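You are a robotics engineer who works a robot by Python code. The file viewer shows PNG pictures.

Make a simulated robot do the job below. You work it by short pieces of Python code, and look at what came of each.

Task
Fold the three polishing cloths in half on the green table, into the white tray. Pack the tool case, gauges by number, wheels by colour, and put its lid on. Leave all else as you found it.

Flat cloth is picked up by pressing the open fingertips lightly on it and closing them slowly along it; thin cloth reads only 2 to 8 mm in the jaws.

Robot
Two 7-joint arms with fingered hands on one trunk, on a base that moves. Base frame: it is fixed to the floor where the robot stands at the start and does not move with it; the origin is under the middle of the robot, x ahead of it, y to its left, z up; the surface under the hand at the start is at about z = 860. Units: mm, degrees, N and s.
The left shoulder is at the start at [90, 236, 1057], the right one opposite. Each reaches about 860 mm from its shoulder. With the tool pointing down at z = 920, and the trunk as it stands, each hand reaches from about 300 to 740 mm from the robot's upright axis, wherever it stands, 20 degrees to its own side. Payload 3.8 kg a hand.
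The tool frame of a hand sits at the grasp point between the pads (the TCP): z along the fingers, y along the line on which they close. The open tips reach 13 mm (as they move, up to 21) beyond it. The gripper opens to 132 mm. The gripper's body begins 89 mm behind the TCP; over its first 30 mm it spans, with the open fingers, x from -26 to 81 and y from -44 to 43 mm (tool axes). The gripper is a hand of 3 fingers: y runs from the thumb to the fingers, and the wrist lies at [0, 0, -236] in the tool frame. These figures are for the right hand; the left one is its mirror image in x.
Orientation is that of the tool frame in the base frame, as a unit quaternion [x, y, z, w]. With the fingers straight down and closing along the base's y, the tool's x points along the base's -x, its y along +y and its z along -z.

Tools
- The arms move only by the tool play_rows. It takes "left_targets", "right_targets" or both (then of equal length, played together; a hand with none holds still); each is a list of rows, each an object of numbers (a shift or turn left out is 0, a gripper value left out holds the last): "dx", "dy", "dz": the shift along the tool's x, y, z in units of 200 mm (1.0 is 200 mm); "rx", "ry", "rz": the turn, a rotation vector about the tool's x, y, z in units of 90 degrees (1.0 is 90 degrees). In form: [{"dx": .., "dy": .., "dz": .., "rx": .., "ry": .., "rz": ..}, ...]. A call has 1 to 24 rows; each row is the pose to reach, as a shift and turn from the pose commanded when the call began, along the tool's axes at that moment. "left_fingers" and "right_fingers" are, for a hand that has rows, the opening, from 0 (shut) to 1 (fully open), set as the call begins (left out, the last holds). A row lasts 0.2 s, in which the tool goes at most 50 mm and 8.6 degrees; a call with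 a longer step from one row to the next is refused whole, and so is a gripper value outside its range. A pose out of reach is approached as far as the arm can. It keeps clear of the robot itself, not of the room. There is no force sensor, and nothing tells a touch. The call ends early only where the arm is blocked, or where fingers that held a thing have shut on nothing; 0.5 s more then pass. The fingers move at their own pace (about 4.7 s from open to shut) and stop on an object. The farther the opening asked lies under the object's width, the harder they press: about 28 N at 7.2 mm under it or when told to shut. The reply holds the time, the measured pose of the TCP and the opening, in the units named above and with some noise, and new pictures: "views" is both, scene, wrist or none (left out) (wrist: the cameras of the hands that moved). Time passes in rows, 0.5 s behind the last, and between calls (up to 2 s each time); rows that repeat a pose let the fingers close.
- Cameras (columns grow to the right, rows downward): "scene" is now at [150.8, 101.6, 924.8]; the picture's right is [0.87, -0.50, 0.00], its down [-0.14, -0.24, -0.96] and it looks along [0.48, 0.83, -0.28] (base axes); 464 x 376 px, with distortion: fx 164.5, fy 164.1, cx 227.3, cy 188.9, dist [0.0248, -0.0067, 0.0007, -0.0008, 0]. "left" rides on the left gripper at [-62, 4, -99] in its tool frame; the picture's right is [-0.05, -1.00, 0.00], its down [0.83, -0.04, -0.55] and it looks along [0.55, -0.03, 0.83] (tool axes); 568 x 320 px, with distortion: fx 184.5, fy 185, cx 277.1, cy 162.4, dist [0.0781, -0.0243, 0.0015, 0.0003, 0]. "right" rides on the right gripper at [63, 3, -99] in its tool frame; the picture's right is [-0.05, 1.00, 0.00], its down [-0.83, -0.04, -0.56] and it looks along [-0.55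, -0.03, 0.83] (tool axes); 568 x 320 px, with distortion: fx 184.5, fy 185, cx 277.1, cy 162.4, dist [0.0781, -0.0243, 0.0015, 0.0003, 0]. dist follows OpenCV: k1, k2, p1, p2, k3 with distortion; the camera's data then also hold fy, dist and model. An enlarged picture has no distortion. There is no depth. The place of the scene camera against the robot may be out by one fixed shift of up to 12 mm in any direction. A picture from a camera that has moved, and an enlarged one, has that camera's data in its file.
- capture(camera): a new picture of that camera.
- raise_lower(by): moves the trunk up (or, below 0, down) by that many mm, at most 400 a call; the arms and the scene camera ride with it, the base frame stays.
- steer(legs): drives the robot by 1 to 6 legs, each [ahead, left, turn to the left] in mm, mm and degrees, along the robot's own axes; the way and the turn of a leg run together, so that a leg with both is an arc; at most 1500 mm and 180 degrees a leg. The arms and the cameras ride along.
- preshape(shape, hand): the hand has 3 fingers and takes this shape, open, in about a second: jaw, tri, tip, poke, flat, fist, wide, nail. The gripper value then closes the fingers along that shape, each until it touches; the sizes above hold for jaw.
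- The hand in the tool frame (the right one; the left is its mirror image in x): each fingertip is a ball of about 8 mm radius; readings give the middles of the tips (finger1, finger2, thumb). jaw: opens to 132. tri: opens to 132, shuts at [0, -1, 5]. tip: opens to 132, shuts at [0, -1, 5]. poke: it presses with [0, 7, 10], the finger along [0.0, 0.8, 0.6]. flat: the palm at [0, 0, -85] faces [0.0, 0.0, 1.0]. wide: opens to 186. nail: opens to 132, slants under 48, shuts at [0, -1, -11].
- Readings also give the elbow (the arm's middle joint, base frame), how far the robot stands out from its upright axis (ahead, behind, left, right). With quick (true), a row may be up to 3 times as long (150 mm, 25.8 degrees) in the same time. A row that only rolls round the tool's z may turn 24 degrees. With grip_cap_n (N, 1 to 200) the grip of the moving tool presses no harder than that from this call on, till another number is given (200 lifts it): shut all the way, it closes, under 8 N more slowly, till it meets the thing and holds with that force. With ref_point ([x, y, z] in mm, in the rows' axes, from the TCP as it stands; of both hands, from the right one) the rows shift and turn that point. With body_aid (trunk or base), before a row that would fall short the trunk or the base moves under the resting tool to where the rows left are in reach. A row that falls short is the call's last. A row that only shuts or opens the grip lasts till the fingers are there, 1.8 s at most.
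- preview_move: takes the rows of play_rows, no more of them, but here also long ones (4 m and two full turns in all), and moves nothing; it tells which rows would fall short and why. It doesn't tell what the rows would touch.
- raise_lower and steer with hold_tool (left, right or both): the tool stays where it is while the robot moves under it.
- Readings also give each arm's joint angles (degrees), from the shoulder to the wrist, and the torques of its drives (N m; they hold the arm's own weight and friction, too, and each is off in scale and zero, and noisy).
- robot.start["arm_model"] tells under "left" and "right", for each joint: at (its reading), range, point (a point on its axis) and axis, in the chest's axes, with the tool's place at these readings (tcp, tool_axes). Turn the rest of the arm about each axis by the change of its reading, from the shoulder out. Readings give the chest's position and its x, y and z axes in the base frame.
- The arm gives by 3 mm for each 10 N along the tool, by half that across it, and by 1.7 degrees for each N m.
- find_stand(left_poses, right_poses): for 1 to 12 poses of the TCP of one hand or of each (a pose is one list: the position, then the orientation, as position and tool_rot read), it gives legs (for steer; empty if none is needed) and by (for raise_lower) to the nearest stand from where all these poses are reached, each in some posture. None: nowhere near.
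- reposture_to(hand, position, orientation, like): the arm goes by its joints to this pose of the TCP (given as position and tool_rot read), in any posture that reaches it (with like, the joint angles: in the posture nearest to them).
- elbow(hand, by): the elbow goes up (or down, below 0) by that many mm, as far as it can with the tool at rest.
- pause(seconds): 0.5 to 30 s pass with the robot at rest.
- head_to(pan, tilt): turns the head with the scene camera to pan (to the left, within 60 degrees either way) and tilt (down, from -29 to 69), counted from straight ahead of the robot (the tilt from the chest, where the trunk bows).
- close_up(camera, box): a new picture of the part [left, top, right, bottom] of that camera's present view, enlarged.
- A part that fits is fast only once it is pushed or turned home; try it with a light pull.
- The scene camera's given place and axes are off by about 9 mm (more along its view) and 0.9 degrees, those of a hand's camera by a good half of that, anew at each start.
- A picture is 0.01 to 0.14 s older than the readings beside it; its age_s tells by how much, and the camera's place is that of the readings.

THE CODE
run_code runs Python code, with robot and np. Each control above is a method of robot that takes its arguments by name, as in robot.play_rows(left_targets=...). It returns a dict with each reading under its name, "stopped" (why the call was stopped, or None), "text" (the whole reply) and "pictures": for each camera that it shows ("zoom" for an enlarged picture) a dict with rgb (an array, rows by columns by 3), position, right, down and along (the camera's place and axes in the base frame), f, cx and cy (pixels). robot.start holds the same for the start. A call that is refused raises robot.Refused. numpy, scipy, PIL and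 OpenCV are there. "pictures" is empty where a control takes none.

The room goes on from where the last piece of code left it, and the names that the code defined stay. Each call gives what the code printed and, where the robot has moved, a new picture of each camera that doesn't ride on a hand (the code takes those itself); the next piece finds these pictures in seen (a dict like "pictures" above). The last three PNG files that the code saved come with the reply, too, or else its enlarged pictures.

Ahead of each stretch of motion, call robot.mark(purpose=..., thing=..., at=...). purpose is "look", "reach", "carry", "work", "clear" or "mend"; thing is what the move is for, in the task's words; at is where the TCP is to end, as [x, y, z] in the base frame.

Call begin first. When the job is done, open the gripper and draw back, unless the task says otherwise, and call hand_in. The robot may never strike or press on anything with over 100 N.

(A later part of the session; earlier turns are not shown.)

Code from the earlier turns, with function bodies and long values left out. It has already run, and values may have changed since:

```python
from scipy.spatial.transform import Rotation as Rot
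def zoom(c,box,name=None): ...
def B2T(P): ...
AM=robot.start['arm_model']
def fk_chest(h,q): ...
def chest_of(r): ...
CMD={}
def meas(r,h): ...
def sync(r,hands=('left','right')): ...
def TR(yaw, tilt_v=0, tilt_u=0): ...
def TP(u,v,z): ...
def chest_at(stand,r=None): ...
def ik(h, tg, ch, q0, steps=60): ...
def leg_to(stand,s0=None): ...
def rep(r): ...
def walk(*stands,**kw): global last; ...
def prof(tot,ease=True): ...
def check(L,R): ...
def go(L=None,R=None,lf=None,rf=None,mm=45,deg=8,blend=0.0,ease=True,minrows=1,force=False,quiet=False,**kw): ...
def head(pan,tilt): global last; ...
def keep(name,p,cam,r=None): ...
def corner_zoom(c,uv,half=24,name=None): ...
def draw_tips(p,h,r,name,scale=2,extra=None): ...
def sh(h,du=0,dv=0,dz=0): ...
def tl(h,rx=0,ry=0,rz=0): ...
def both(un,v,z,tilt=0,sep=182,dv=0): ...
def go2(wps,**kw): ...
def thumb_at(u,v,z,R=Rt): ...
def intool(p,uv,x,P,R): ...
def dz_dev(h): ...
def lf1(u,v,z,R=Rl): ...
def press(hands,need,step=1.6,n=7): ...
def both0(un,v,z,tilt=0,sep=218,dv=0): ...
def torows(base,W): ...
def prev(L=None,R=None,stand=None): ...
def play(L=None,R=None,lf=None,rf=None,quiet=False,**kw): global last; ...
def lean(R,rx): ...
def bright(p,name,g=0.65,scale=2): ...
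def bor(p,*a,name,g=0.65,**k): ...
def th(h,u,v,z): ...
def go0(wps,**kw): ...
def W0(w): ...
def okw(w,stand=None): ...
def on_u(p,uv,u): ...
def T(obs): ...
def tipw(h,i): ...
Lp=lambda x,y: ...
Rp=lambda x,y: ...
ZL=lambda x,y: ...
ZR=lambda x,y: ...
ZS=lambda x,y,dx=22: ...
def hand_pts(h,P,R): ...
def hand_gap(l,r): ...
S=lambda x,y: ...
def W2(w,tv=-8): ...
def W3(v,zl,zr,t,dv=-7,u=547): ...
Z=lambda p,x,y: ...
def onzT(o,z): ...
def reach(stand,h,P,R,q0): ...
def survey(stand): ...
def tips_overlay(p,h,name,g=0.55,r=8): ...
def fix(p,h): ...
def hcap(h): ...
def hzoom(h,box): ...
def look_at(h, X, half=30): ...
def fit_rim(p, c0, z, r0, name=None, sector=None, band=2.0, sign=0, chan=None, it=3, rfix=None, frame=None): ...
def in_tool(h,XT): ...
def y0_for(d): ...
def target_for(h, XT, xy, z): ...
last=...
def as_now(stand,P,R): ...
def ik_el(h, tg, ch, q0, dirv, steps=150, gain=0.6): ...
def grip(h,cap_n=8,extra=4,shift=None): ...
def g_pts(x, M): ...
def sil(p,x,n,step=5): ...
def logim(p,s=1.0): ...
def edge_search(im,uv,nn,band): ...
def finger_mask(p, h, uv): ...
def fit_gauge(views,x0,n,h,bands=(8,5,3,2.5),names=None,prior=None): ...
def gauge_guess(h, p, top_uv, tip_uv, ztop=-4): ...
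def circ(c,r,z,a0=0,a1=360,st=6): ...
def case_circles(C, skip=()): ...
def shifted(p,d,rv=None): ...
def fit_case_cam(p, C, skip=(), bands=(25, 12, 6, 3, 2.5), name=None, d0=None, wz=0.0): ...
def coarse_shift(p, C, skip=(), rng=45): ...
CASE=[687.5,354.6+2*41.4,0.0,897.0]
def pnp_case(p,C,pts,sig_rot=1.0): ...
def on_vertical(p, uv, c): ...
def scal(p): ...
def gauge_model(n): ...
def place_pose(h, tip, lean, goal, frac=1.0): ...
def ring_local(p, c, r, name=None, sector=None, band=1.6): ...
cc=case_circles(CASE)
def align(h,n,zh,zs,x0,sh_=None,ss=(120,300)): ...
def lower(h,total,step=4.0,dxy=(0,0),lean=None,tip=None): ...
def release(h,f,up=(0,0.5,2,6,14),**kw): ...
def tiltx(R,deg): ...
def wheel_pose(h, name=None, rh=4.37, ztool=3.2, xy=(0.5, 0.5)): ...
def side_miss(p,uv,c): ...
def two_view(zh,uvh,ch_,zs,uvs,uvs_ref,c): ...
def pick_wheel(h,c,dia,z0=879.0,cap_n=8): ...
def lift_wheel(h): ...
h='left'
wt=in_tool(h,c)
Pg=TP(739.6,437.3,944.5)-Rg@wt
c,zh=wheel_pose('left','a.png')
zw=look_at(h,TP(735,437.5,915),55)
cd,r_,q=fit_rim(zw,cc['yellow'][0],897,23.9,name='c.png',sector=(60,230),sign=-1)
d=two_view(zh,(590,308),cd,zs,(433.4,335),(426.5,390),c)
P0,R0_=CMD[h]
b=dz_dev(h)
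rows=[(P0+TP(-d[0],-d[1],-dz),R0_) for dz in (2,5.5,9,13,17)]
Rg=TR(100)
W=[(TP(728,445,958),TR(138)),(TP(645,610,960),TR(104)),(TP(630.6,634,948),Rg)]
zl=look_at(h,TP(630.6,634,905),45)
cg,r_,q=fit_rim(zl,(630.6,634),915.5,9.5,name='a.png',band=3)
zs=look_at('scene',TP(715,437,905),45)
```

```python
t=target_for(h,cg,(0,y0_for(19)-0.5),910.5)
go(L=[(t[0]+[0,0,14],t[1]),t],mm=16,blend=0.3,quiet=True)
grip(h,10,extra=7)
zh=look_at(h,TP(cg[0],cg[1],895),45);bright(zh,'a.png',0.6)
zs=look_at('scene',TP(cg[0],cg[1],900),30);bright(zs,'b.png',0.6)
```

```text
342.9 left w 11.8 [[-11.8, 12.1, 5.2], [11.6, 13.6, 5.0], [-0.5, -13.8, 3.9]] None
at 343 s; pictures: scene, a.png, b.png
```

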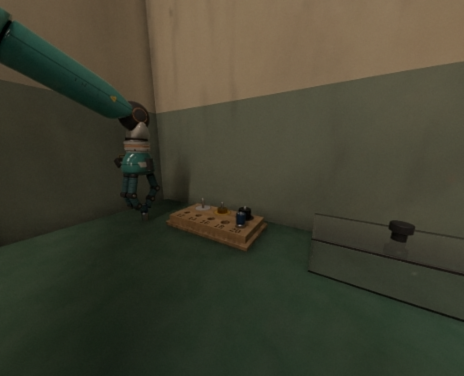

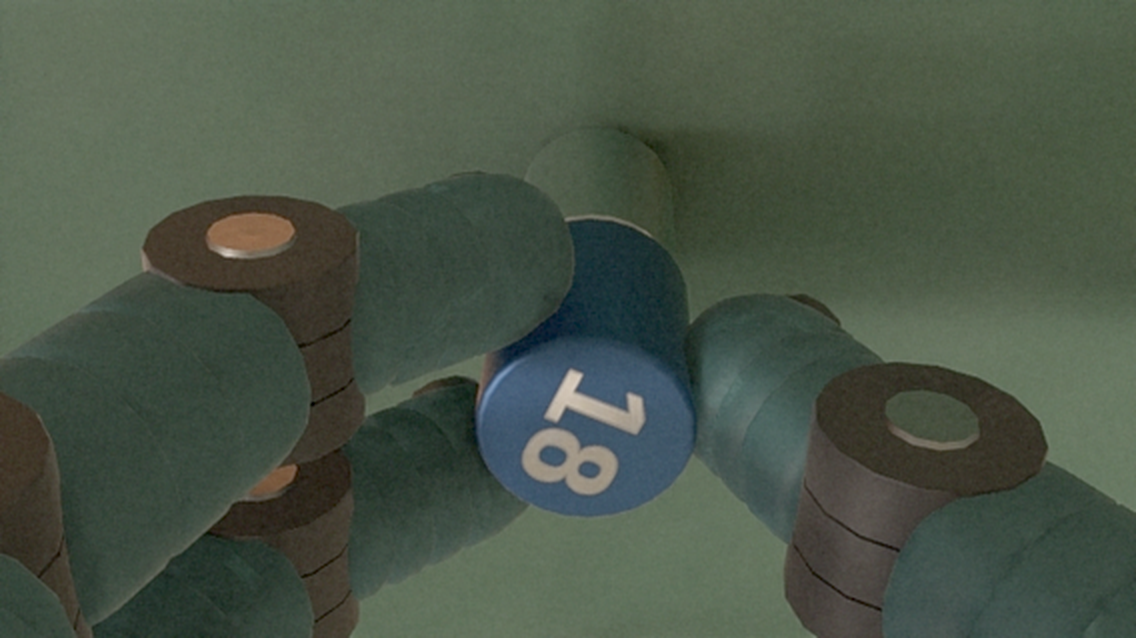

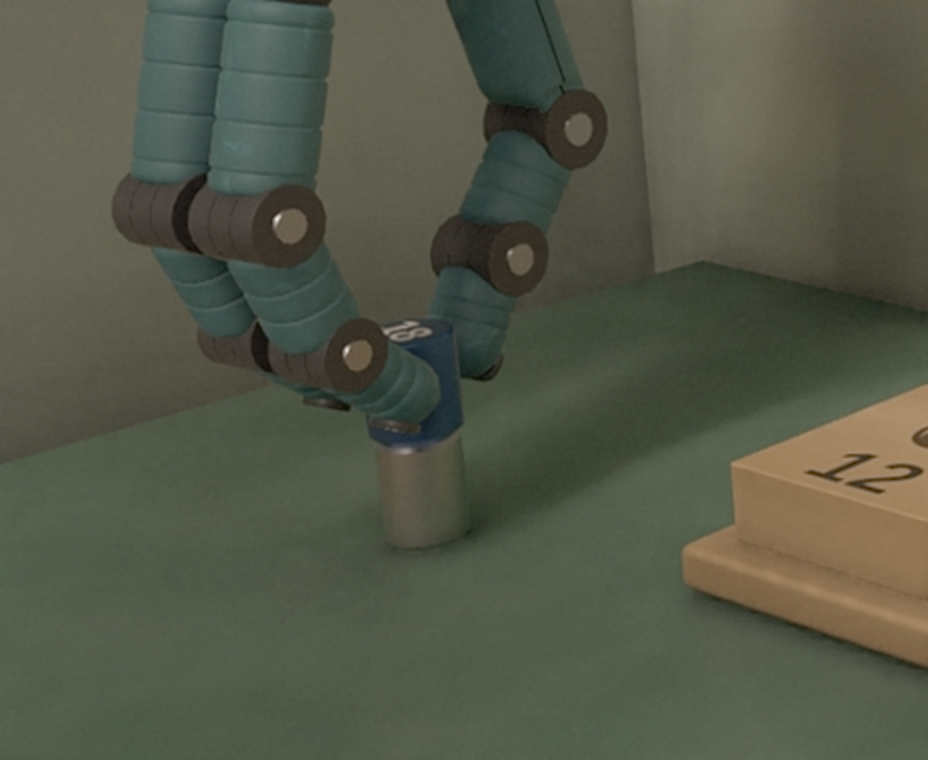

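```python
x=gauge_guess(h,zh,Z(zh,586,426)[1],Z(zh,598,190)[1],ztop=-5);print(x)
x=fit_gauge([zh,scal(zs)],np.r_[cg[0],cg[1],865.5,0,0],18,h,bands=(8,5,3,2.5))
tipt=in_tool(h,x[:3]);print(tipt)
Pg,Rg=place_pose(h,x[:3],x[3:]*0.7,(687.3,395.9,905))
print(B2T(Pg))
robot.mark(purpose='carry',thing='gauge 18',at=[float(v) for v in Pg+[0,0,-26]])
P0,R0_=CMD[h]
W=[(P0+[0,0,30],R0_),(TP(640,600,962),R0_),(TP(680,420,964),Rg),(Pg,Rg)]
go(L=W,mm=36,blend=0.35)
zh=look_at(h,TP(687.3,395.9,915),42);zs=look_at('scene',TP(687.3,395.9,915),30)
P,R=meas(last,h);x0=np.r_[B2T(P+R@tipt),0,0]
x=fit_gauge([zh,scal(zs)],x0,18,h,names=['a.png','b.png'])
```

```text
[631.6 636.3 866.7  -0.    0. ]
tip [631.6 635.7 866.7] lean deg [-1.5  0.4] inliers [(52, 0.9), (36, 0.39)]
[-1.   0.3 44. ]
[687.7 394.4 948.8]
t 345.3 stopped None stand [165.2 136.4  -1.4] chest [  89.5  183.5 1175. ] head [34.0, 13.9]
  left [688.2 394.5 949.1] cmd [687.7 394.4 948.8] yaw 100.2 zax [-0.  0. -1.] w 12.2 elbow [ 455.  549. 1283.] q [ 109   65 -108   88  -69   70   49]
  right [ 495.9  -78.6 1009.7] cmd [ 495.8  -79.2 1010. ] yaw -91.6 zax [ 0.  0. -1.] w 0.7 elbow [ 367. -327. 1351.] q [ 128   77 -112  132  109  -68   70]
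tip [687.7 395.2 904. ] lean deg [-1.1 -0.4] inliers [(55, 0.85), (51, 0.39)]
at 345 s; pictures: scene, a.png, b.png
```

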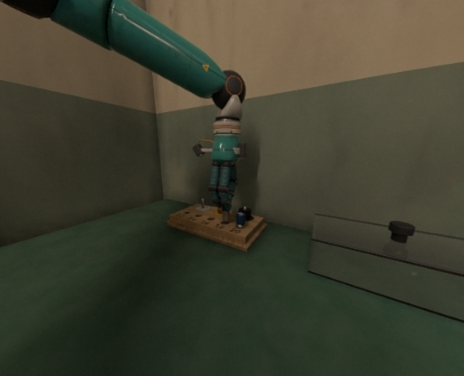

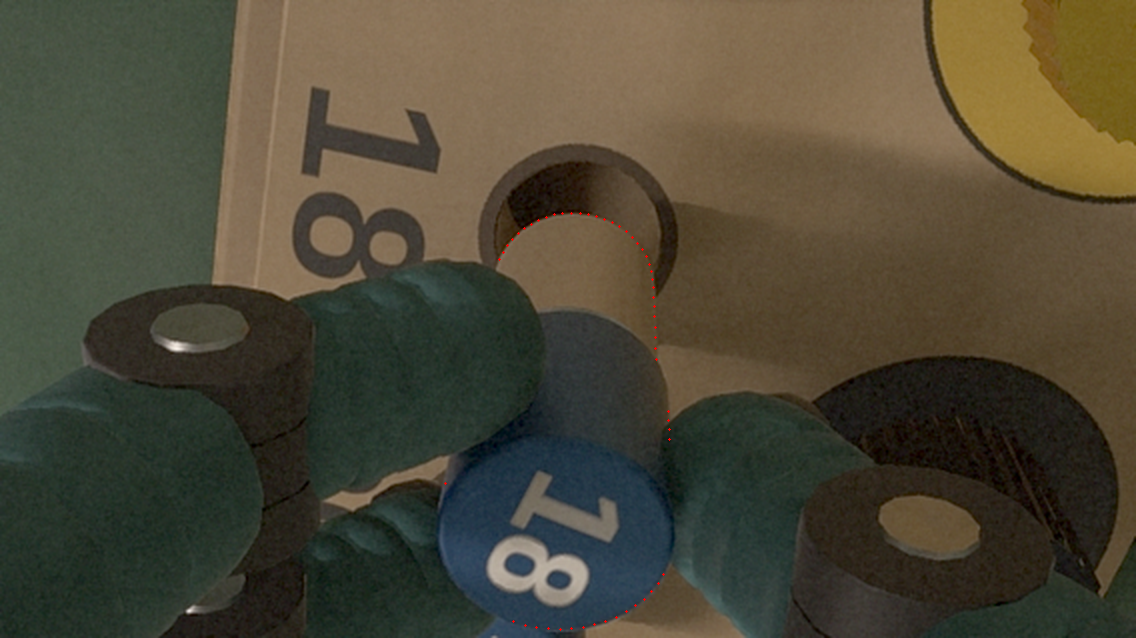

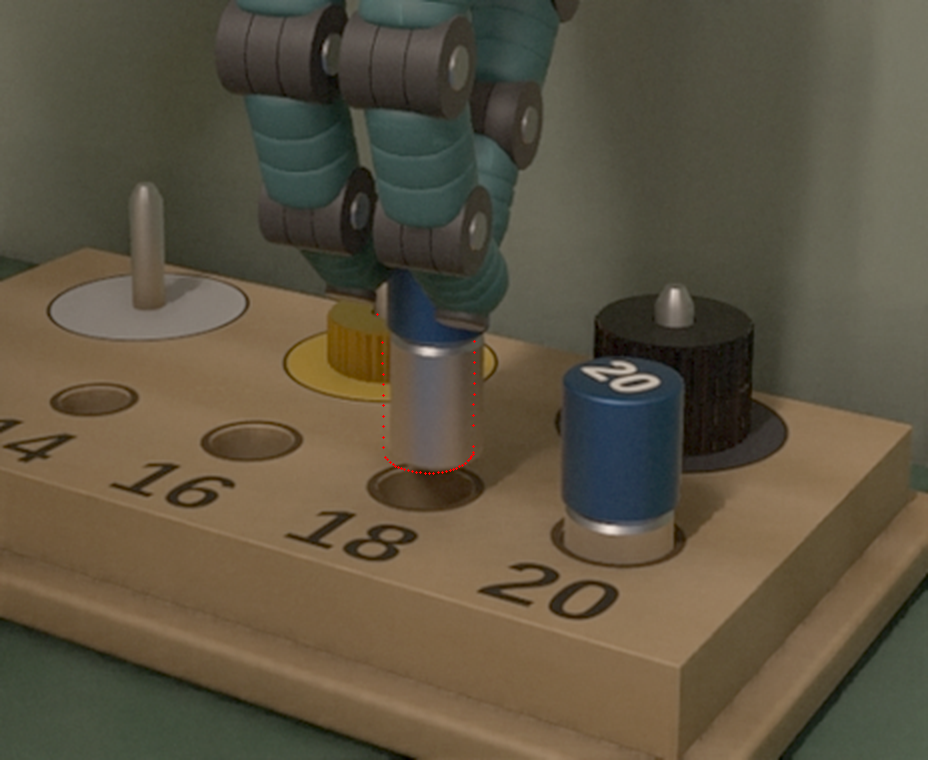

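```python
x=align(h,18,zh,zs,x,sh_=(-20,170))
```

```text
 ring seen at [687.6 397.4] inl 1.00
 ring seen at [688.5 396.4] inl 0.71
tip [687.7 393.9 904.3] lean deg [-1.2 -0.3] inliers [(54, 0.93), (54, 0.78)]
offset from hole [ 0.2 -2.1] height 7.3
at 345 s; pictures: a.png, b.png
```

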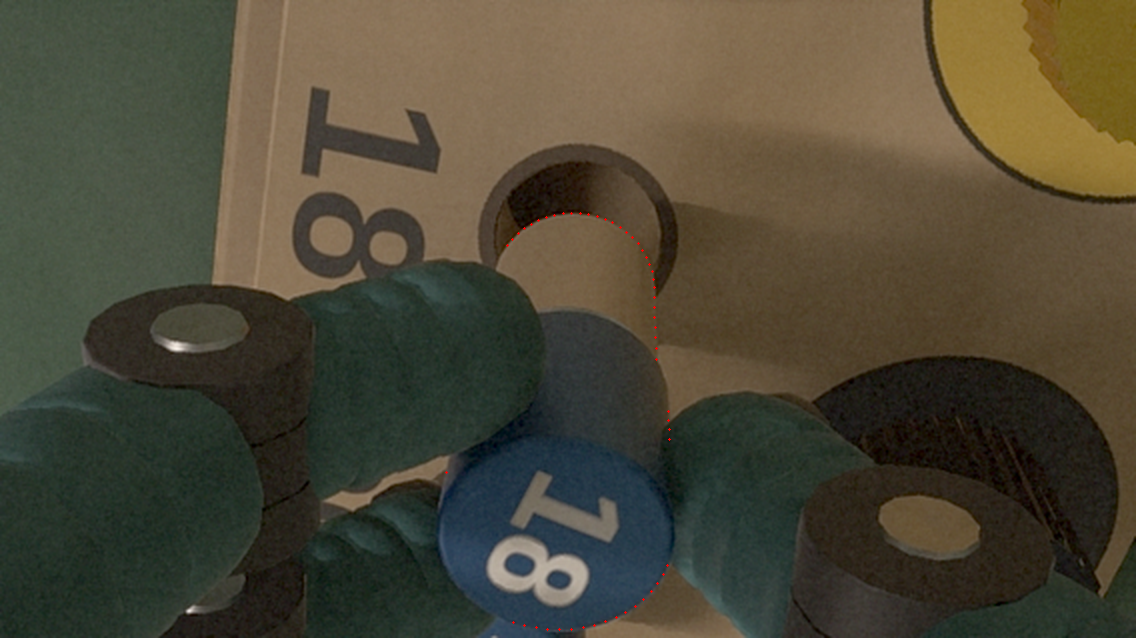

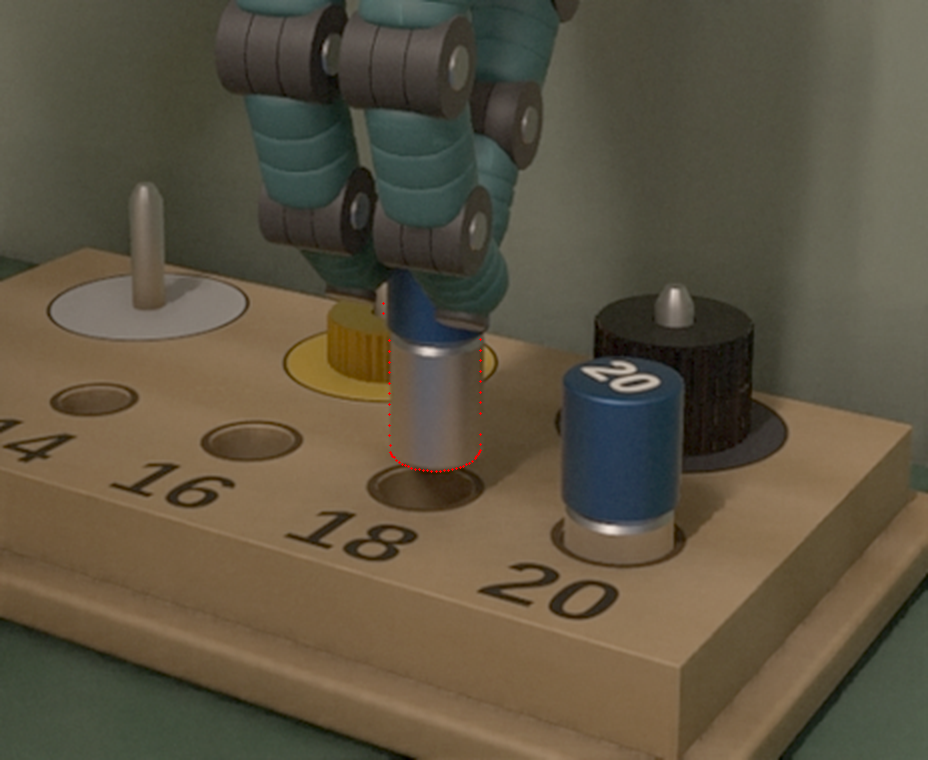

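```python
def insert(h,x,n,bias=(0,0),fl=0.8):
    key='L' if h=='left' else 'R';b=dz_dev(h)
    P1,R1=place_pose(h,x[:3],x[3:]*fl,(cc[n][0][0]+bias[0],cc[n][0][1]+bias[1],x[2]))
    hgt=x[2]-CASE[3]
    dz=[max(hgt-5,0.5),hgt-2,hgt+1,hgt+4,hgt+7]
    play(**{key:[(P1-[0,0,d],R1) for d in dz]},quiet=True)
    g=dz_dev(h);print('give %.1f (before %.1f)'%(g,b),(B2T(meas(last,h)[0])-B2T(CMD[h][0])).round(1),last[h+'_width'],last['stopped'])
    return g<b+0.8
ok=insert(h,x,18,bias=(-0.3,0))
zs=look_at('scene',TP(687.3,395.9,910),30);bright(zs,'b.png',0.6)
zh=look_at(h,TP(687.3,395.9,905),42);bright(zh,'a.png',0.6)
```

```text
give -0.1 (before 0.3) [ 0.4  0.3 -0.1] 12.2 None
at 347 s; pictures: scene, b.png, a.png
```

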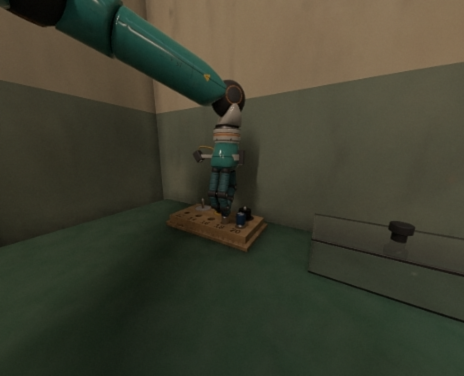

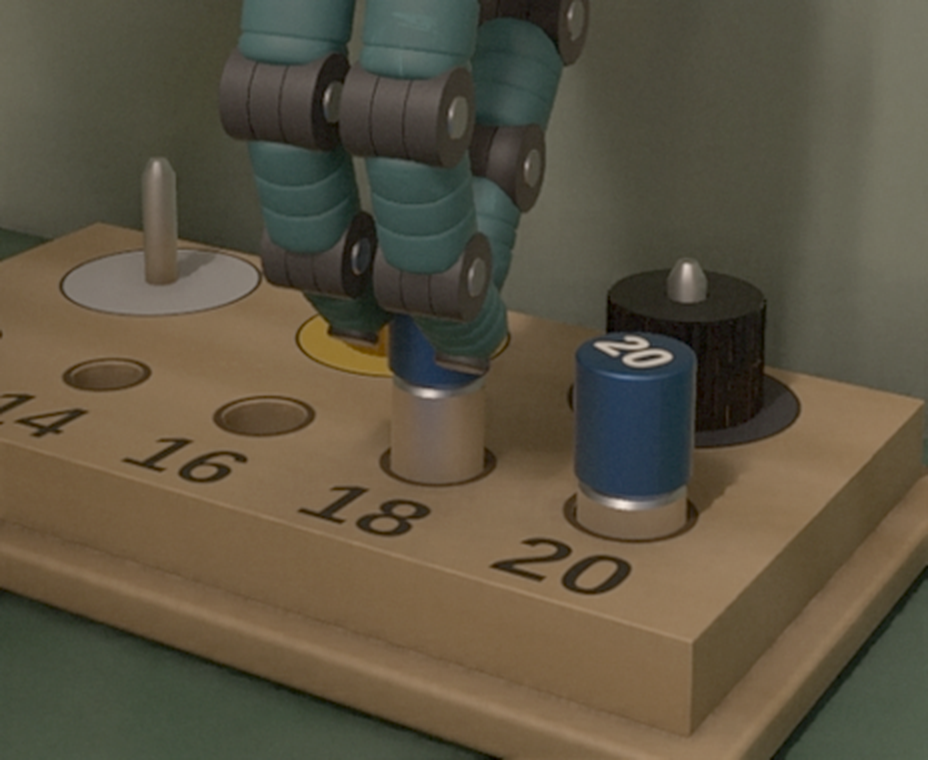

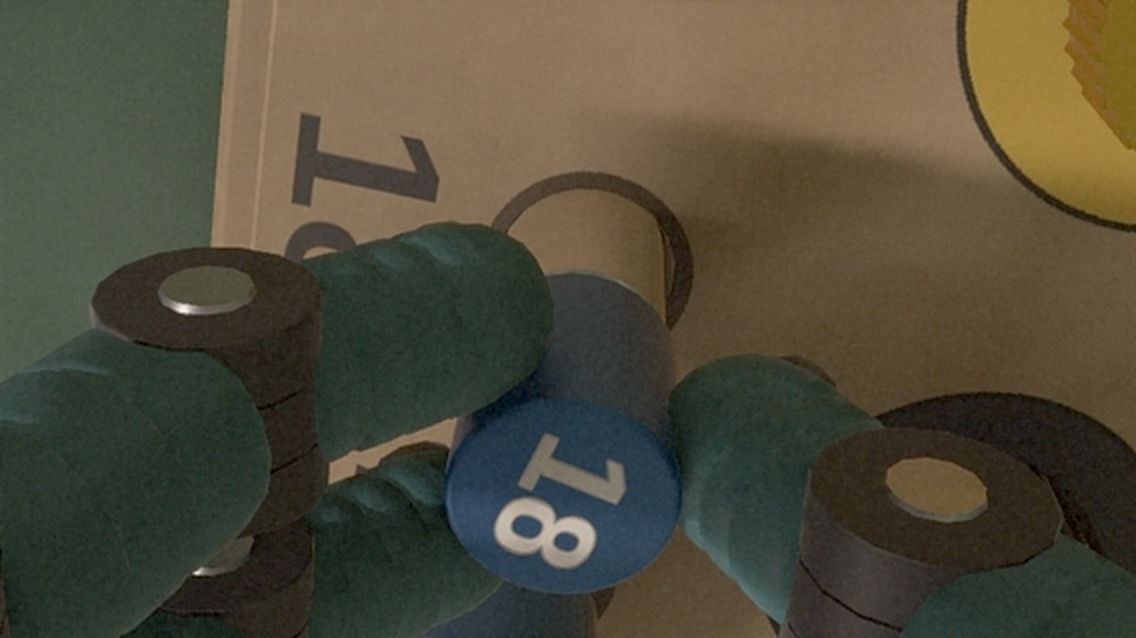

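```python
lower(h,12,3.0)
zs=look_at('scene',TP(687.3,385,910),30);bright(zs,'b.png',0.6)
print(AM['left']['range']);print(AM['right']['range'])
S1=(168,372,8)
ch=chest_at(S1)
for hh in ('left','right'):
    q=np.array(last[hh+'_joint angles']);p,R,pts,axs=fk_chest(hh,q);print(hh);print(B2T(pts@ch[1].T+ch[0]).round(0))
print(robot.start['left_joint angles'],robot.start['left_position'])
```

```text
t 347.7 cmd z 922.5 give 0.6 (before -0.1) side [1.1 0.3] w 11.5 None
[[-66.0, 170.0], [-23.0, 147.0], [-147.0, 147.0], [2.0, 144.0], [-164.0, 164.0], [-115.0, 115.0], [-172.0, 172.0]]
[[-66.0, 170.0], [-23.0, 147.0], [-147.0, 147.0], [2.0, 144.0], [-164.0, 164.0], [-115.0, 115.0], [-172.0, 172.0]]
left
[[ 154.  541. 1171.]
 [ 169.  605. 1192.]
 [ 230.  675. 1220.]
 [ 394.  823. 1272.]
 [ 488.  804. 1243.]
 [ 650.  716. 1160.]
 [ 648.  716. 1105.]]
right
[[ 203.  197. 1171.]
 [ 233.  141. 1199.]
 [ 289.   78. 1245.]
 [ 443.  -53. 1350.]
 [ 490.   31. 1323.]
 [ 530.  213. 1246.]
 [ 530.  214. 1191.]]
[94.8, 139.2, -35.1, 122.8, -44.2, 105.5, -64.6] [259.2, 400.5, 1079.0]
at 348 s; pictures: scene, b.png
```

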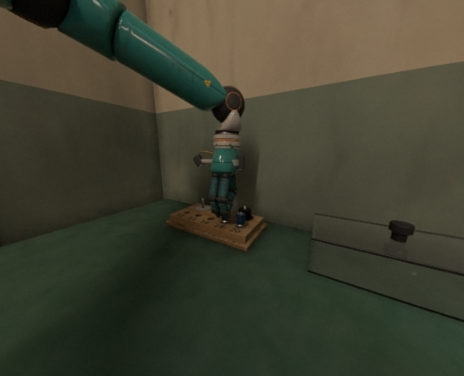

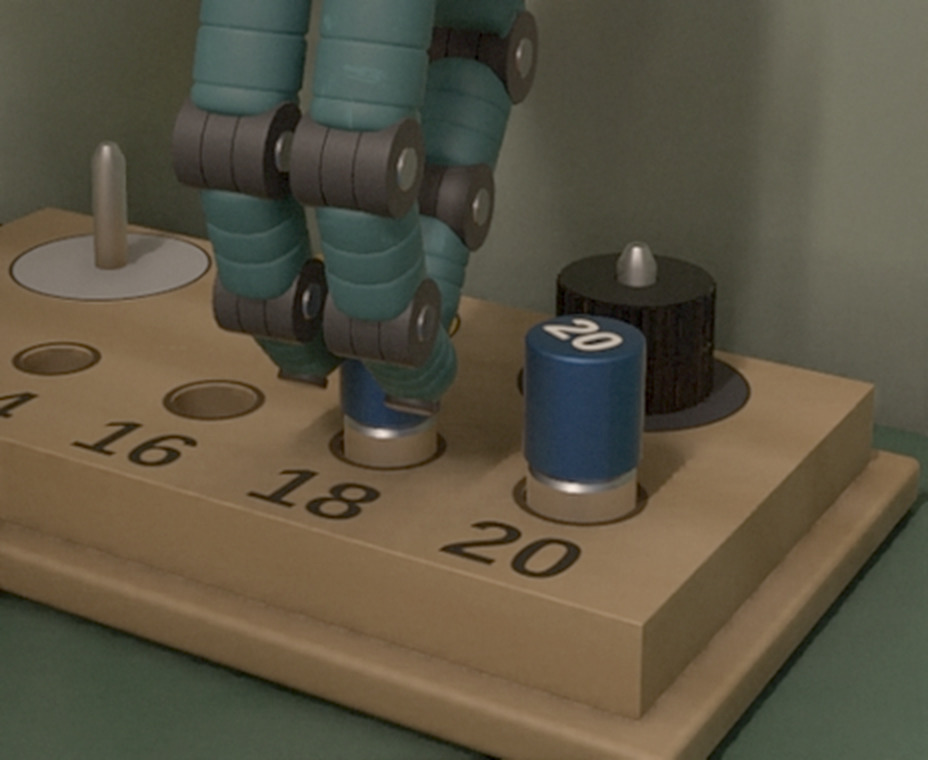

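```python
ql=np.array(last['left_joint angles']);qr=np.array(last['right_joint angles'])
for S in [(168,372,10),(168,372,6),(168,350,8),(168,372,2)]:
    ch=chest_at(S);print('STAND',S)
    for nm,P,R in [('h12',(687,520,950),TR(-90)),('white',(740,507,948),TR(0)),('whiteS',(740,507,911),TR(0)),('g14',(478,-115,912),TR(0)),('g16',(463,-188,912),TR(-90)),('w1',(393,-110,879),TR(0)),('w2',(387,-203,879),TR(0)),('y',(425,-266,879),TR(0)),('yh',(425,-266,950),TR(0)),('lid',(735,88,945),TR(0))]:
        q,e,pts=ik(  'right',(TP(*P),R),ch,qr,steps=120);print('  ',nm,'err %.1f'%e,q.round(0),pts[3].round(0))
```

```text
STAND (168, 372, 10)
   h12 err 0.3 [ 115.   16. -103.   53.  120.  -75.   64.] [ 535.  270. 1251.]
   white err 0.2 [108.   8. -96.  28. 113. -83. -40.] [ 527.  298. 1207.]
   whiteS err 0.3 [105.   6. -96.  26. 112. -81. -41.] [ 525.  302. 1185.]
   g14 err 0.0 [ 115.  134. -125.  122.   90.  -73.  -72.] [ 199. -175. 1237.]
   g16 err 0.0 [ 119.  140. -127.  111.   90.  -77.    3.] [ 172. -172. 1216.]
   w1 err 0.0 [  69.  137. -106.  134.   91.  -44.  -72.] [ 185. -144. 1328.]
   w2 err 0.0 [  92.  143. -122.  116.   96.  -57.  -95.] [ 140. -153. 1276.]
   y err 0.1 [ 117.  142. -132.   97.   93.  -70. -104.] [ 160. -169. 1214.]
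   yh err 0.0 [  97.  140. -112.  100.  104.  -72. -106.] [ 158. -160. 1271.]
   lid err 0.0 [ 107.   75. -109.   86.  110.  -69.  -55.] [ 488.  -51. 1278.]
STAND (168, 372, 6)
   h12 err 0.1 [ 114.    8. -102.   43.  120.  -77.   59.] [ 514.  281. 1238.]
   white err 6.3 [108.  -1. -92.  15. 110. -85. -47.] [ 496.  318. 1193.]
   whiteS err 7.2 [105.  -2. -92.  15. 109. -82. -47.] [ 496.  317. 1173.]
   g14 err 0.0 [ 115.  126. -126.  120.   92.  -70.  -71.] [ 205. -180. 1252.]
   g16 err 0.1 [ 119.  131. -129.  110.   93.  -73.    4.] [ 177. -179. 1235.]
   w1 err 0.1 [ 117.  143. -133.  131.   80.  -72.  -73.] [ 115. -165. 1210.]
   w2 err 0.1 [ 112.  143. -129.  115.   88.  -69.  -92.] [ 111. -163. 1224.]
   y err 0.1 [ 117.  134. -135.   96.   96.  -67. -103.] [ 163. -177. 1230.]
   yh err 0.0 [ 122.  139. -122.   98.   93.  -84. -102.] [ 142. -173. 1216.]
   lid err 0.0 [ 106.   69. -107.   81.  111.  -70.  -57.] [ 483.  -45. 1271.]
STAND (168, 350, 8)
   h12 err 0.2 [ 114.    6. -102.   39.  121.  -78.   59.] [ 513.  281. 1231.]
   white err 12.3 [108.   4. -90.  25. 108. -82. -40.] [ 512.  286. 1200.]
   whiteS err 13.6 [105.   3. -90.  25. 105. -79. -40.] [ 513.  284. 1180.]
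   g14 err 0.0 [ 115.  129. -125.  125.   90.  -71.  -66.] [ 209. -200. 1247.]
   g16 err 0.0 [ 119.  136. -127.  115.   90.  -75.    8.] [ 175. -198. 1227.]
   w1 err 0.1 [ 111.  143. -130.  136.   79.  -69.  -68.] [ 126. -185. 1227.]
   w2 err 0.1 [ 103.  144. -126.  120.   89.  -64.  -89.] [ 119. -179. 1247.]
   y err 0.0 [ 116.  139. -132.  102.   93.  -68.  -99.] [ 156. -194. 1223.]
   yh err 0.0 [ 114.  142. -117.  104.   95.  -81.  -99.] [ 139. -189. 1229.]
   lid err 0.0 [ 106.   70. -107.   84.  110.  -70.  -53.] [ 493.  -61. 1274.]
STAND (168, 372, 2)
   h12 err 0.1 [ 114.   -0. -101.   32.  121.  -81.   53.] [ 488.  299. 1220.]
   white err 17.7 [109.  -1. -90.  22. 108. -82. -44.] [ 490.  298. 1198.]
   whiteS err 20.3 [106.  -0. -90.  26. 105. -78. -42.] [ 495.  288. 1181.]
   g14 err 0.0 [ 114.  117. -125.  118.   94.  -67.  -70.] [ 211. -181. 1265.]
   g16 err 0.0 [ 118.  123. -129.  108.   96.  -69.    5.] [ 183. -182. 1253.]
   w1 err 0.0 [ 119.  134. -135.  130.   82.  -69.  -70.] [ 123. -175. 1226.]
   w2 err 0.0 [ 112.  135. -130.  114.   90.  -66.  -90.] [ 116. -172. 1237.]
   y err 0.0 [ 116.  125. -136.   95.  100.  -63. -102.] [ 170. -182. 1248.]
   yh err 0.0 [ 121.  131. -125.   97.   96.  -80. -101.] [ 143. -179. 1234.]
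   lid err 0.0 [ 105.   62. -104.   76.  111.  -72.  -59.] [ 476.  -37. 1263.]
at 348 s; pictures: none, as the robot has not moved
```

```python
ch=chest_at((168,372,8))
for P,R in [((600,680,1000),TR(100)),((680,690,1050),TR(100)),((720,690,1100),TR(100)),((740,690,1000),TR(100)),((700,680,1200),TR(100)),((650,680,1100),TR(100,-40)),((700,680,1100),TR(100,-60)),((680,680,1200),TR(100,-90))]:
    q,e,pts=ik('left',(TP(*P),R),ch,ql,steps=150);print(P,'plain err %.1f'%e,q.round(0),pts[3].round(0),'wrist',pts[5].round(0))
    for dv in [(0,-0.3,1),(0,-0.3,-1)]:
        q2,e2,p2=ik_el('left',(TP(*P),R),ch,q,dv);print('     ',dv,'err %.1f'%e2,q2.round(0),p2[3].round(0))
```

```text
(600, 680, 1000) plain err 0.0 [ 117.   70. -108.  101.  -69.   72.   48.] [ 358.  836. 1317.] wrist [ 600.  680. 1236.]
      (0, -0.3, 1) err 0.3 [ 140.   58. -143.  100.  -47.   54.   35.] [ 363.  769. 1396.]
      (0, -0.3, -1) err 0.2 [ 70.  58. -37. 100. -97. 111.  53.] [ 376.  850. 1133.]
(680, 690, 1050) plain err 0.0 [ 117.   60. -104.   75.  -63.   82.   35.] [ 401.  794. 1317.] wrist [ 680.  690. 1286.]
      (0, -0.3, 1) err 0.1 [ 136.   49. -143.   75.  -33.   66.   21.] [ 400.  727. 1386.]
      (0, -0.3, -1) err 0.1 [ 86.  52. -45.  75. -98. 111.  40.] [ 424.  806. 1185.]
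(720, 690, 1100) plain err 0.0 [ 119.   51. -103.   56.  -61.   90.   27.] [ 428.  752. 1320.] wrist [ 720.  690. 1336.]
      (0, -0.3, 1) err 0.1 [ 134.   42. -143.   55.  -27.   78.   14.] [ 423.  698. 1372.]
      (0, -0.3, -1) err 0.1 [ 98.  47. -53.  55. -97. 111.  31.] [ 448.  763. 1235.]
(740, 690, 1000) plain err 0.0 [ 110.   47. -104.   54.  -63.   81.   26.] [ 449.  748. 1270.] wrist [ 740.  690. 1236.]
      (0, -0.3, 1) err 0.1 [ 123.   38. -143.   54.  -27.   69.   14.] [ 453.  695. 1320.]
      (0, -0.3, -1) err 0.2 [  83.   37.  -33.   53. -121.  111.   26.] [ 460.  742. 1145.]
(700, 680, 1200) plain err 0.2 [ 127.   50. -101.   49.  -59.  102.   26.] [ 415.  733. 1361.] wrist [ 700.  680. 1436.]
      (0, -0.3, 1) err 0.0 [ 141.   42. -143.   49.  -26.   91.   13.] [ 402.  685. 1406.]
      (0, -0.3, -1) err 0.2 [117.  50. -76.  49. -77. 111.  29.] [ 430.  744. 1325.]
(650, 680, 1100) plain err 0.0 [ 127.   86. -108.  123. -104.   53.   73.] [ 278.  874. 1337.] wrist [ 498.  680. 1281.]
      (0, -0.3, 1) err 0.3 [ 153.   76. -143.  122. -101.   36.   78.] [ 271.  828. 1408.]
      (0, -0.3, -1) err 0.1 [  57.   47.   -6.  121. -129.  110.   46.] [ 367.  831. 1059.]
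(700, 680, 1100) plain err 0.1 [ 118.   84. -108.  126. -144.   46.  100.] [ 293.  879. 1313.] wrist [ 495.  680. 1218.]
      (0, -0.3, 1) err 0.0 [ 143.   74. -142.  125. -154.   37.  122.] [ 300.  831. 1387.]
      (0, -0.3, -1) err 0.2 [  47.   23.    7.  124. -159.   99.   22.] [364. 731. 954.]
(680, 680, 1200) plain err 6.7 [  39.   32.    6.  134. -161.   70.   31.] [317. 781. 949.] wrist [ 443.  689. 1203.]
      (0, -0.3, 1) err 6.7 [  39.   32.    6.  134. -161.   70.   31.] [317. 781. 949.]
      (0, -0.3, -1) err 6.7 [  39.   32.    6.  134. -161.   70.   31.] [317. 781. 949.]
at 348 s; pictures: none, as the robot has not moved
```

```python
S1=(168,374,10)
ch=chest_at(S1);ch0=chest_of(last)
for P in [(715,665,1130),(715,650,1130),(725,660,1100),(730,660,1080)]:
    q,e,pts=ik('left',(TP(*P),TR(105)),ch,ql,steps=150);print(P,'plain',e.round(1),q.round(0),pts[2].round(0),pts[3].round(0))
    q2,e2,p2=ik_el('left',(TP(*P),TR(105)),ch,q,(0,-0.3,1));print('    ',e2.round(1),q2.round(0),p2[2].round(0),p2[3].round(0), 'now at',B2T(as_now(S1,P,TR(105))[0]).round(0))
# right hand after the ride
p,R,pts,axs=fk_chest('right',qr);print(B2T(ch[1]@p+ch[0]),B2T(pts@ch[1].T+ch[0]).round(0))
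```

```text
(715, 665, 1130) plain 0.3 [ 122.   46. -102.   52.  -59.   94.   33.] [ 234.  650. 1240.] [ 425.  732. 1333.]
     0.2 [ 136.   37. -142.   51.  -25.   82.   20.] [ 229.  629. 1261.] [ 416.  679. 1380.] now at [ 759.  314. 1130.]
(715, 650, 1130) plain 0.3 [ 122.   45. -101.   53.  -59.   93.   35.] [ 235.  648. 1241.] [ 427.  726. 1334.]
     0.0 [ 137.   36. -143.   52.  -23.   82.   21.] [ 229.  627. 1262.] [ 417.  670. 1383.] now at [ 756.  299. 1130.]
(725, 660, 1100) plain 0.1 [ 119.   44. -102.   51.  -59.   91.   33.] [ 237.  649. 1235.] [ 434.  728. 1318.]
     0.1 [ 133.   36. -142.   51.  -25.   79.   20.] [ 233.  629. 1256.] [ 428.  676. 1365.] now at [ 768.  307. 1100.]
(730, 660, 1080) plain 0.1 [ 118.   43. -102.   51.  -60.   89.   33.] [ 238.  649. 1232.] [ 439.  727. 1308.]
     0.1 [ 131.   35. -142.   51.  -25.   77.   20.] [ 236.  629. 1253.] [ 434.  675. 1355.] now at [ 773.  306. 1080.]
[ 535.4  228.6 1009.7] [[ 209.  200. 1171.]
 [ 241.  146. 1199.]
 [ 299.   84. 1245.]
 [ 458.  -41. 1350.]
 [ 502.   44. 1323.]
 [ 535.  228. 1246.]
 [ 535.  228. 1191.]]
at 348 s; pictures: none, as the robot has not moved
```

```python
h='left'
Prest=(700,666,1150);Rrest=TR(110)
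q,e,pts=ik('left',(TP(*Prest),Rrest),ch,ql,steps=150)
q2,e2,p2=ik_el('left',(TP(*Prest),Rrest),ch,q,(0,-0.3,1));print(e2,q2.round(0),p2.round(0))
Pn,Rn=as_now(S1,Prest,Rrest);print(B2T(Pn))
q1,e1,_=ik('left',(CMD[h][0]+[0,0,50],CMD[h][1]),ch0,ql)
for s in np.linspace(0,1,7):
    p,R,pts,axs=fk_chest(h,q1+(q2-q1)*s);print(B2T(ch0[1]@p+ch0[0]).round(0),(ch0[1]@R)[:,2].round(2))
```

```text
0.09275675199390394 [ 139.   39. -142.   55.  -25.   83.   26.] [[ 148.  543. 1171.]
 [ 157.  604. 1202.]
 [ 224.  631. 1267.]
 [ 402.  684. 1398.]
 [ 500.  687. 1412.]
 [ 700.  666. 1386.]
 [ 700.  666. 1331.]]
[ 744.5  317.5 1150. ]
[688. 397. 973.] [-0. -0. -1.]
[694. 386. 988.] [-0.1 -0.  -1. ]
[ 702.  376. 1009.] [-0.1 -0.  -1. ]
[ 712.  364. 1035.] [-0.1 -0.  -1. ]
[ 723.  351. 1068.] [-0.1 -0.  -1. ]
[ 735.  336. 1106.] [-0.1 -0.  -1. ]
[ 745.  318. 1150.] [ 0.  0. -1.]
at 348 s; pictures: none, as the robot has not moved
```

```python
robot.mark(purpose='clear',thing='gauge 18',at=[float(v) for v in Pn])
release(h,0.22,up=(0.8,1,2,8,24,50))
r=robot.reposture_to(hand='left',position=[float(v) for v in Pn],orientation=[float(v) for v in Rot.from_matrix(Rn).as_quat()],like=[float(v) for v in q2]);last=r;sync(r,['left']);rep(r)
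ch=chest_at(S1);p,R,pts,axs=fk_chest('left',np.array(last['left_joint angles']));print(B2T(pts@ch[1].T+ch[0]).round(0))
zs=look_at('scene',TP(700,420,905),45);bright(zs,'b.png',0.6)
```

```text
t 351.8 stopped None stand [165.3 136.4  -1.4] chest [  89.3  183.4 1175.4] head [34.0, 13.9]
  left [ 744.3  317.5 1151. ] cmd [ 744.3  317.5 1151. ] yaw 98.5 zax [ 0.  0. -1.] w 30.0 elbow [ 458.  405. 1392.] q [ 137   41 -136   55  -31   84   28]
  right [ 496.   -78.7 1009.8] cmd [ 495.8  -79.2 1010. ] yaw -91.7 zax [ 0.  0. -1.] w 0.7 elbow [ 367. -327. 1351.] q [ 128   77 -112  131  109  -68   70]
[[ 147.  543. 1172.]
 [ 156.  604. 1203.]
 [ 224.  635. 1265.]
 [ 402.  695. 1392.]
 [ 501.  696. 1408.]
 [ 700.  666. 1387.]
 [ 700.  666. 1332.]]
at 352 s; pictures: scene, b.png
```

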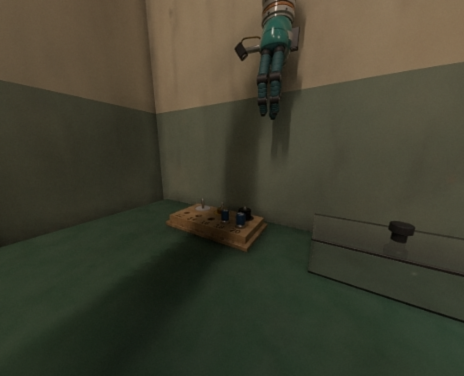

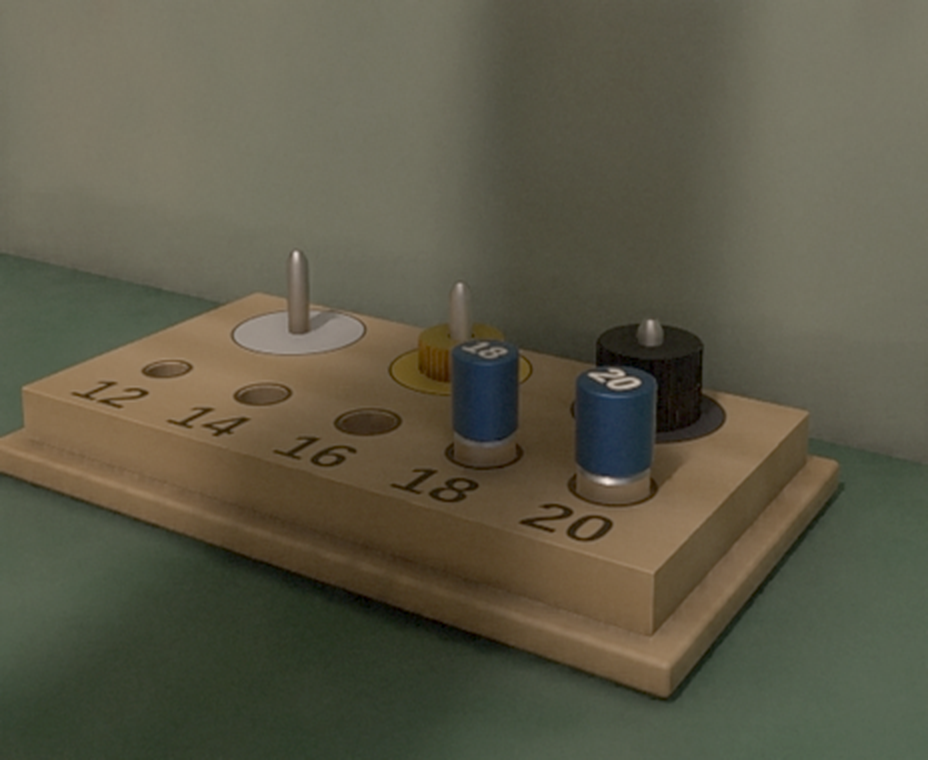

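```python
LID2=[scal(zoom('scene',b)) for b in ([296,195,396,277],[370,205,464,281],[370,255,464,331])]
for p_,n_ in zip(LID2,'abc'): bright(p_,n_+'.png',0.6)
CASE2=scal(zs)
```

```text
at 352 s; pictures: a.png, b.png, c.png
```

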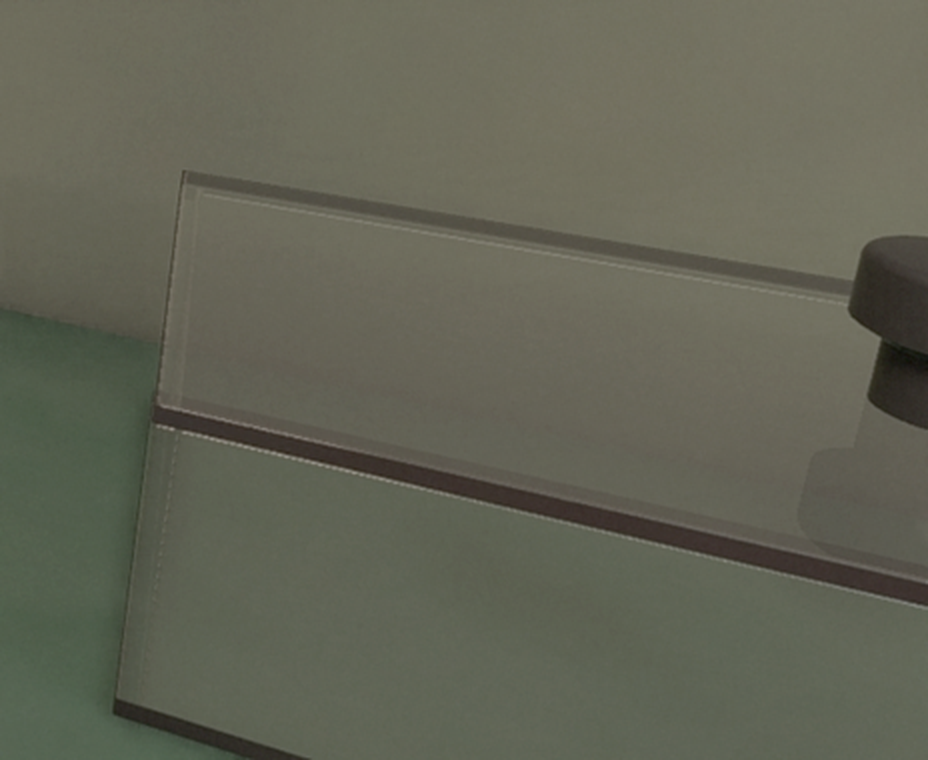

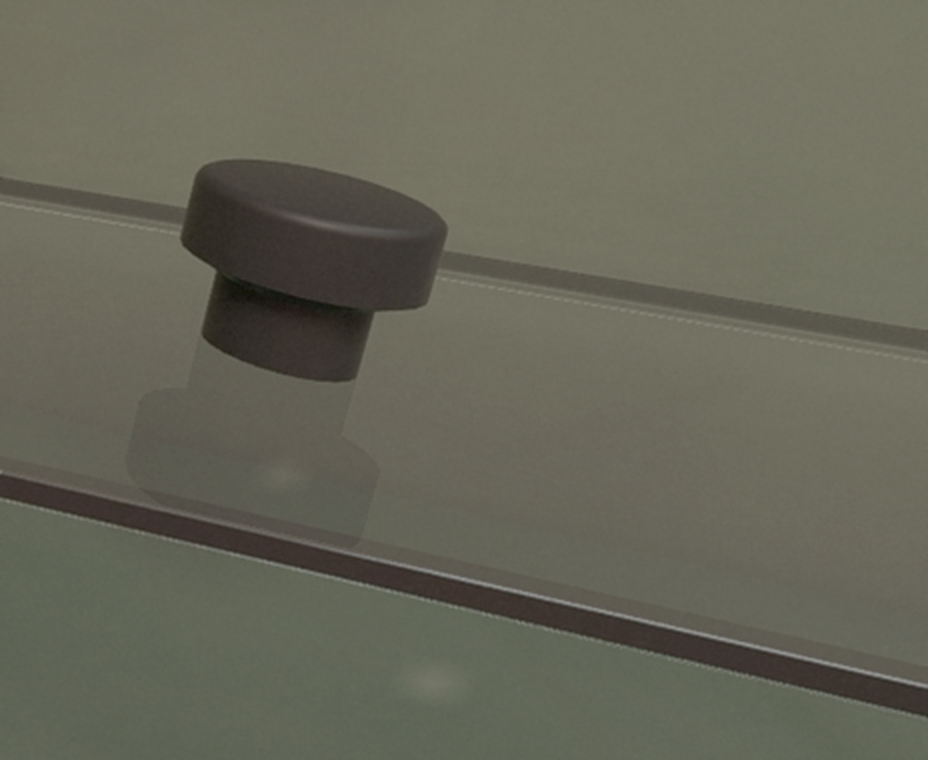

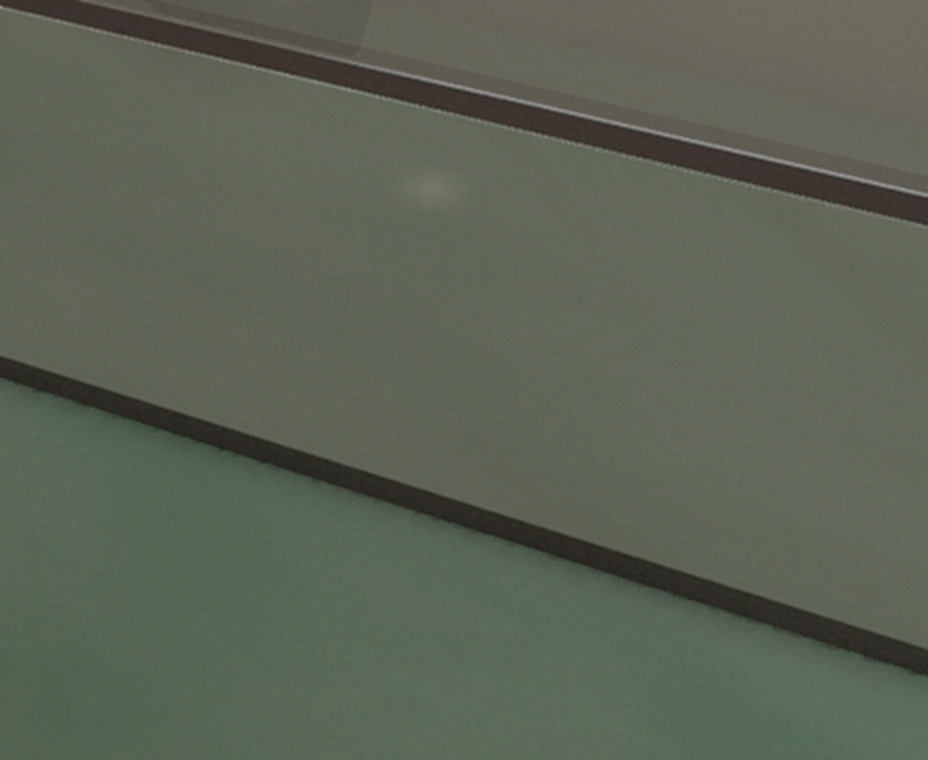

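```python
robot.mark(purpose='carry',thing='gauge 12',at=[float(v) for v in TP(687,520,924)])
r=walk(S1)
print([l for l in r['text'].split('\n') if 'bump' in l or 'stop' in l or 'crawl' in l])
p=head(-12,14)
zs=look_at('scene',TP(700,438,900),55);bright(zs,'a.png',0.6)
```

```text
t 354.6 stopped None stand [165.  366.5   9.9] chest [  -1.4  396.6 1175.6] head [34.0, 13.9]
  left [ 699.1  661.8 1150.4] cmd [ 699.1  661.8 1150.4] yaw 109.8 zax [ 0.  0. -1.] w 30.0 elbow [ 401.  692. 1392.] q [ 137   41 -135   55  -32   84   29]
  right [ 533.6  224.8 1009.6] cmd [ 533.6  224.8 1009.6] yaw -80.3 zax [-0.  0. -1.] w 0.7 elbow [ 456.  -43. 1351.] q [ 128   77 -112  131  109  -67   70]
[]
at 356 s; pictures: scene, a.png
```

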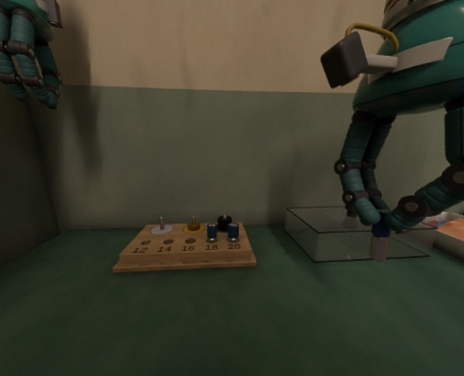

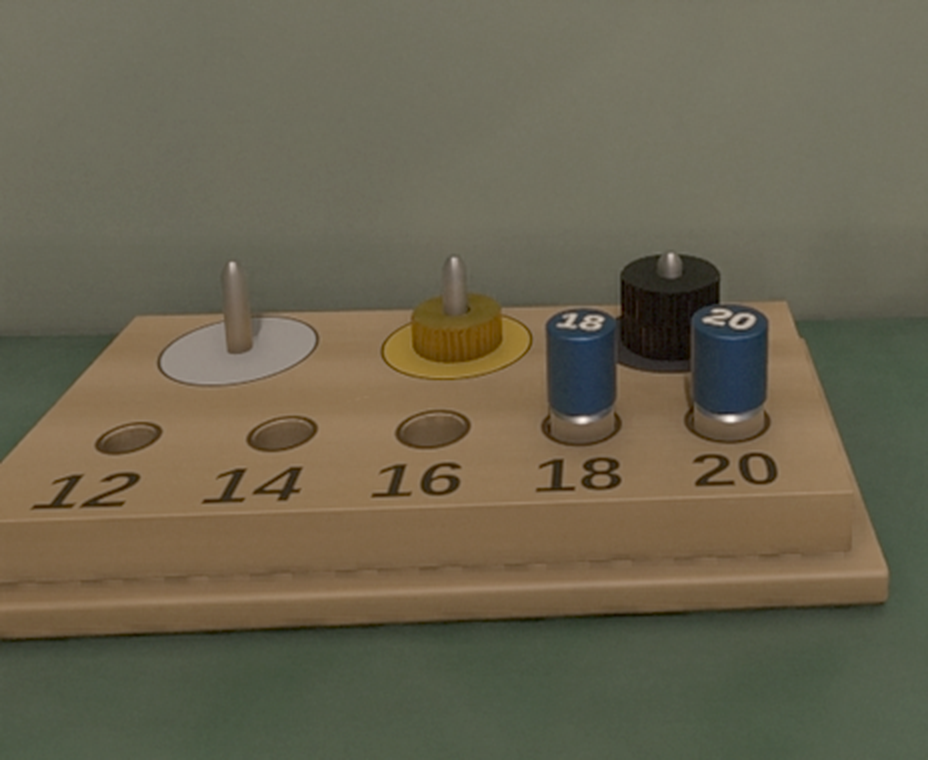

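```python
xs=pnp_case(zs,CASE,{12:(128,438),14:(282,433.5),16:(433,429),18:(581.5,425.5),20:(728,422),'white':(239.5,349),'yellow':(456.5,344.5)})
h='right'
P,R=meas(last,h)
zg=look_at(h,P+R@np.array([0,0,15]),45);bright(zg,'a.png',0.6)
zs=look_at('scene',P+R@np.array([0,0,15]),40);bright(zs,'b.png',0.6)
```

```text
shift [ 6.8  3.2 -7.8] rot [-0.4 -1.  -1.6] res [ 0.1 -0.1 -0.1  0.1 -0.1  0.3 -0.1  0.1 -0.2 -0.2 -0.4  0.   0.7 -0.2]
at 356 s; pictures: a.png, b.png
```

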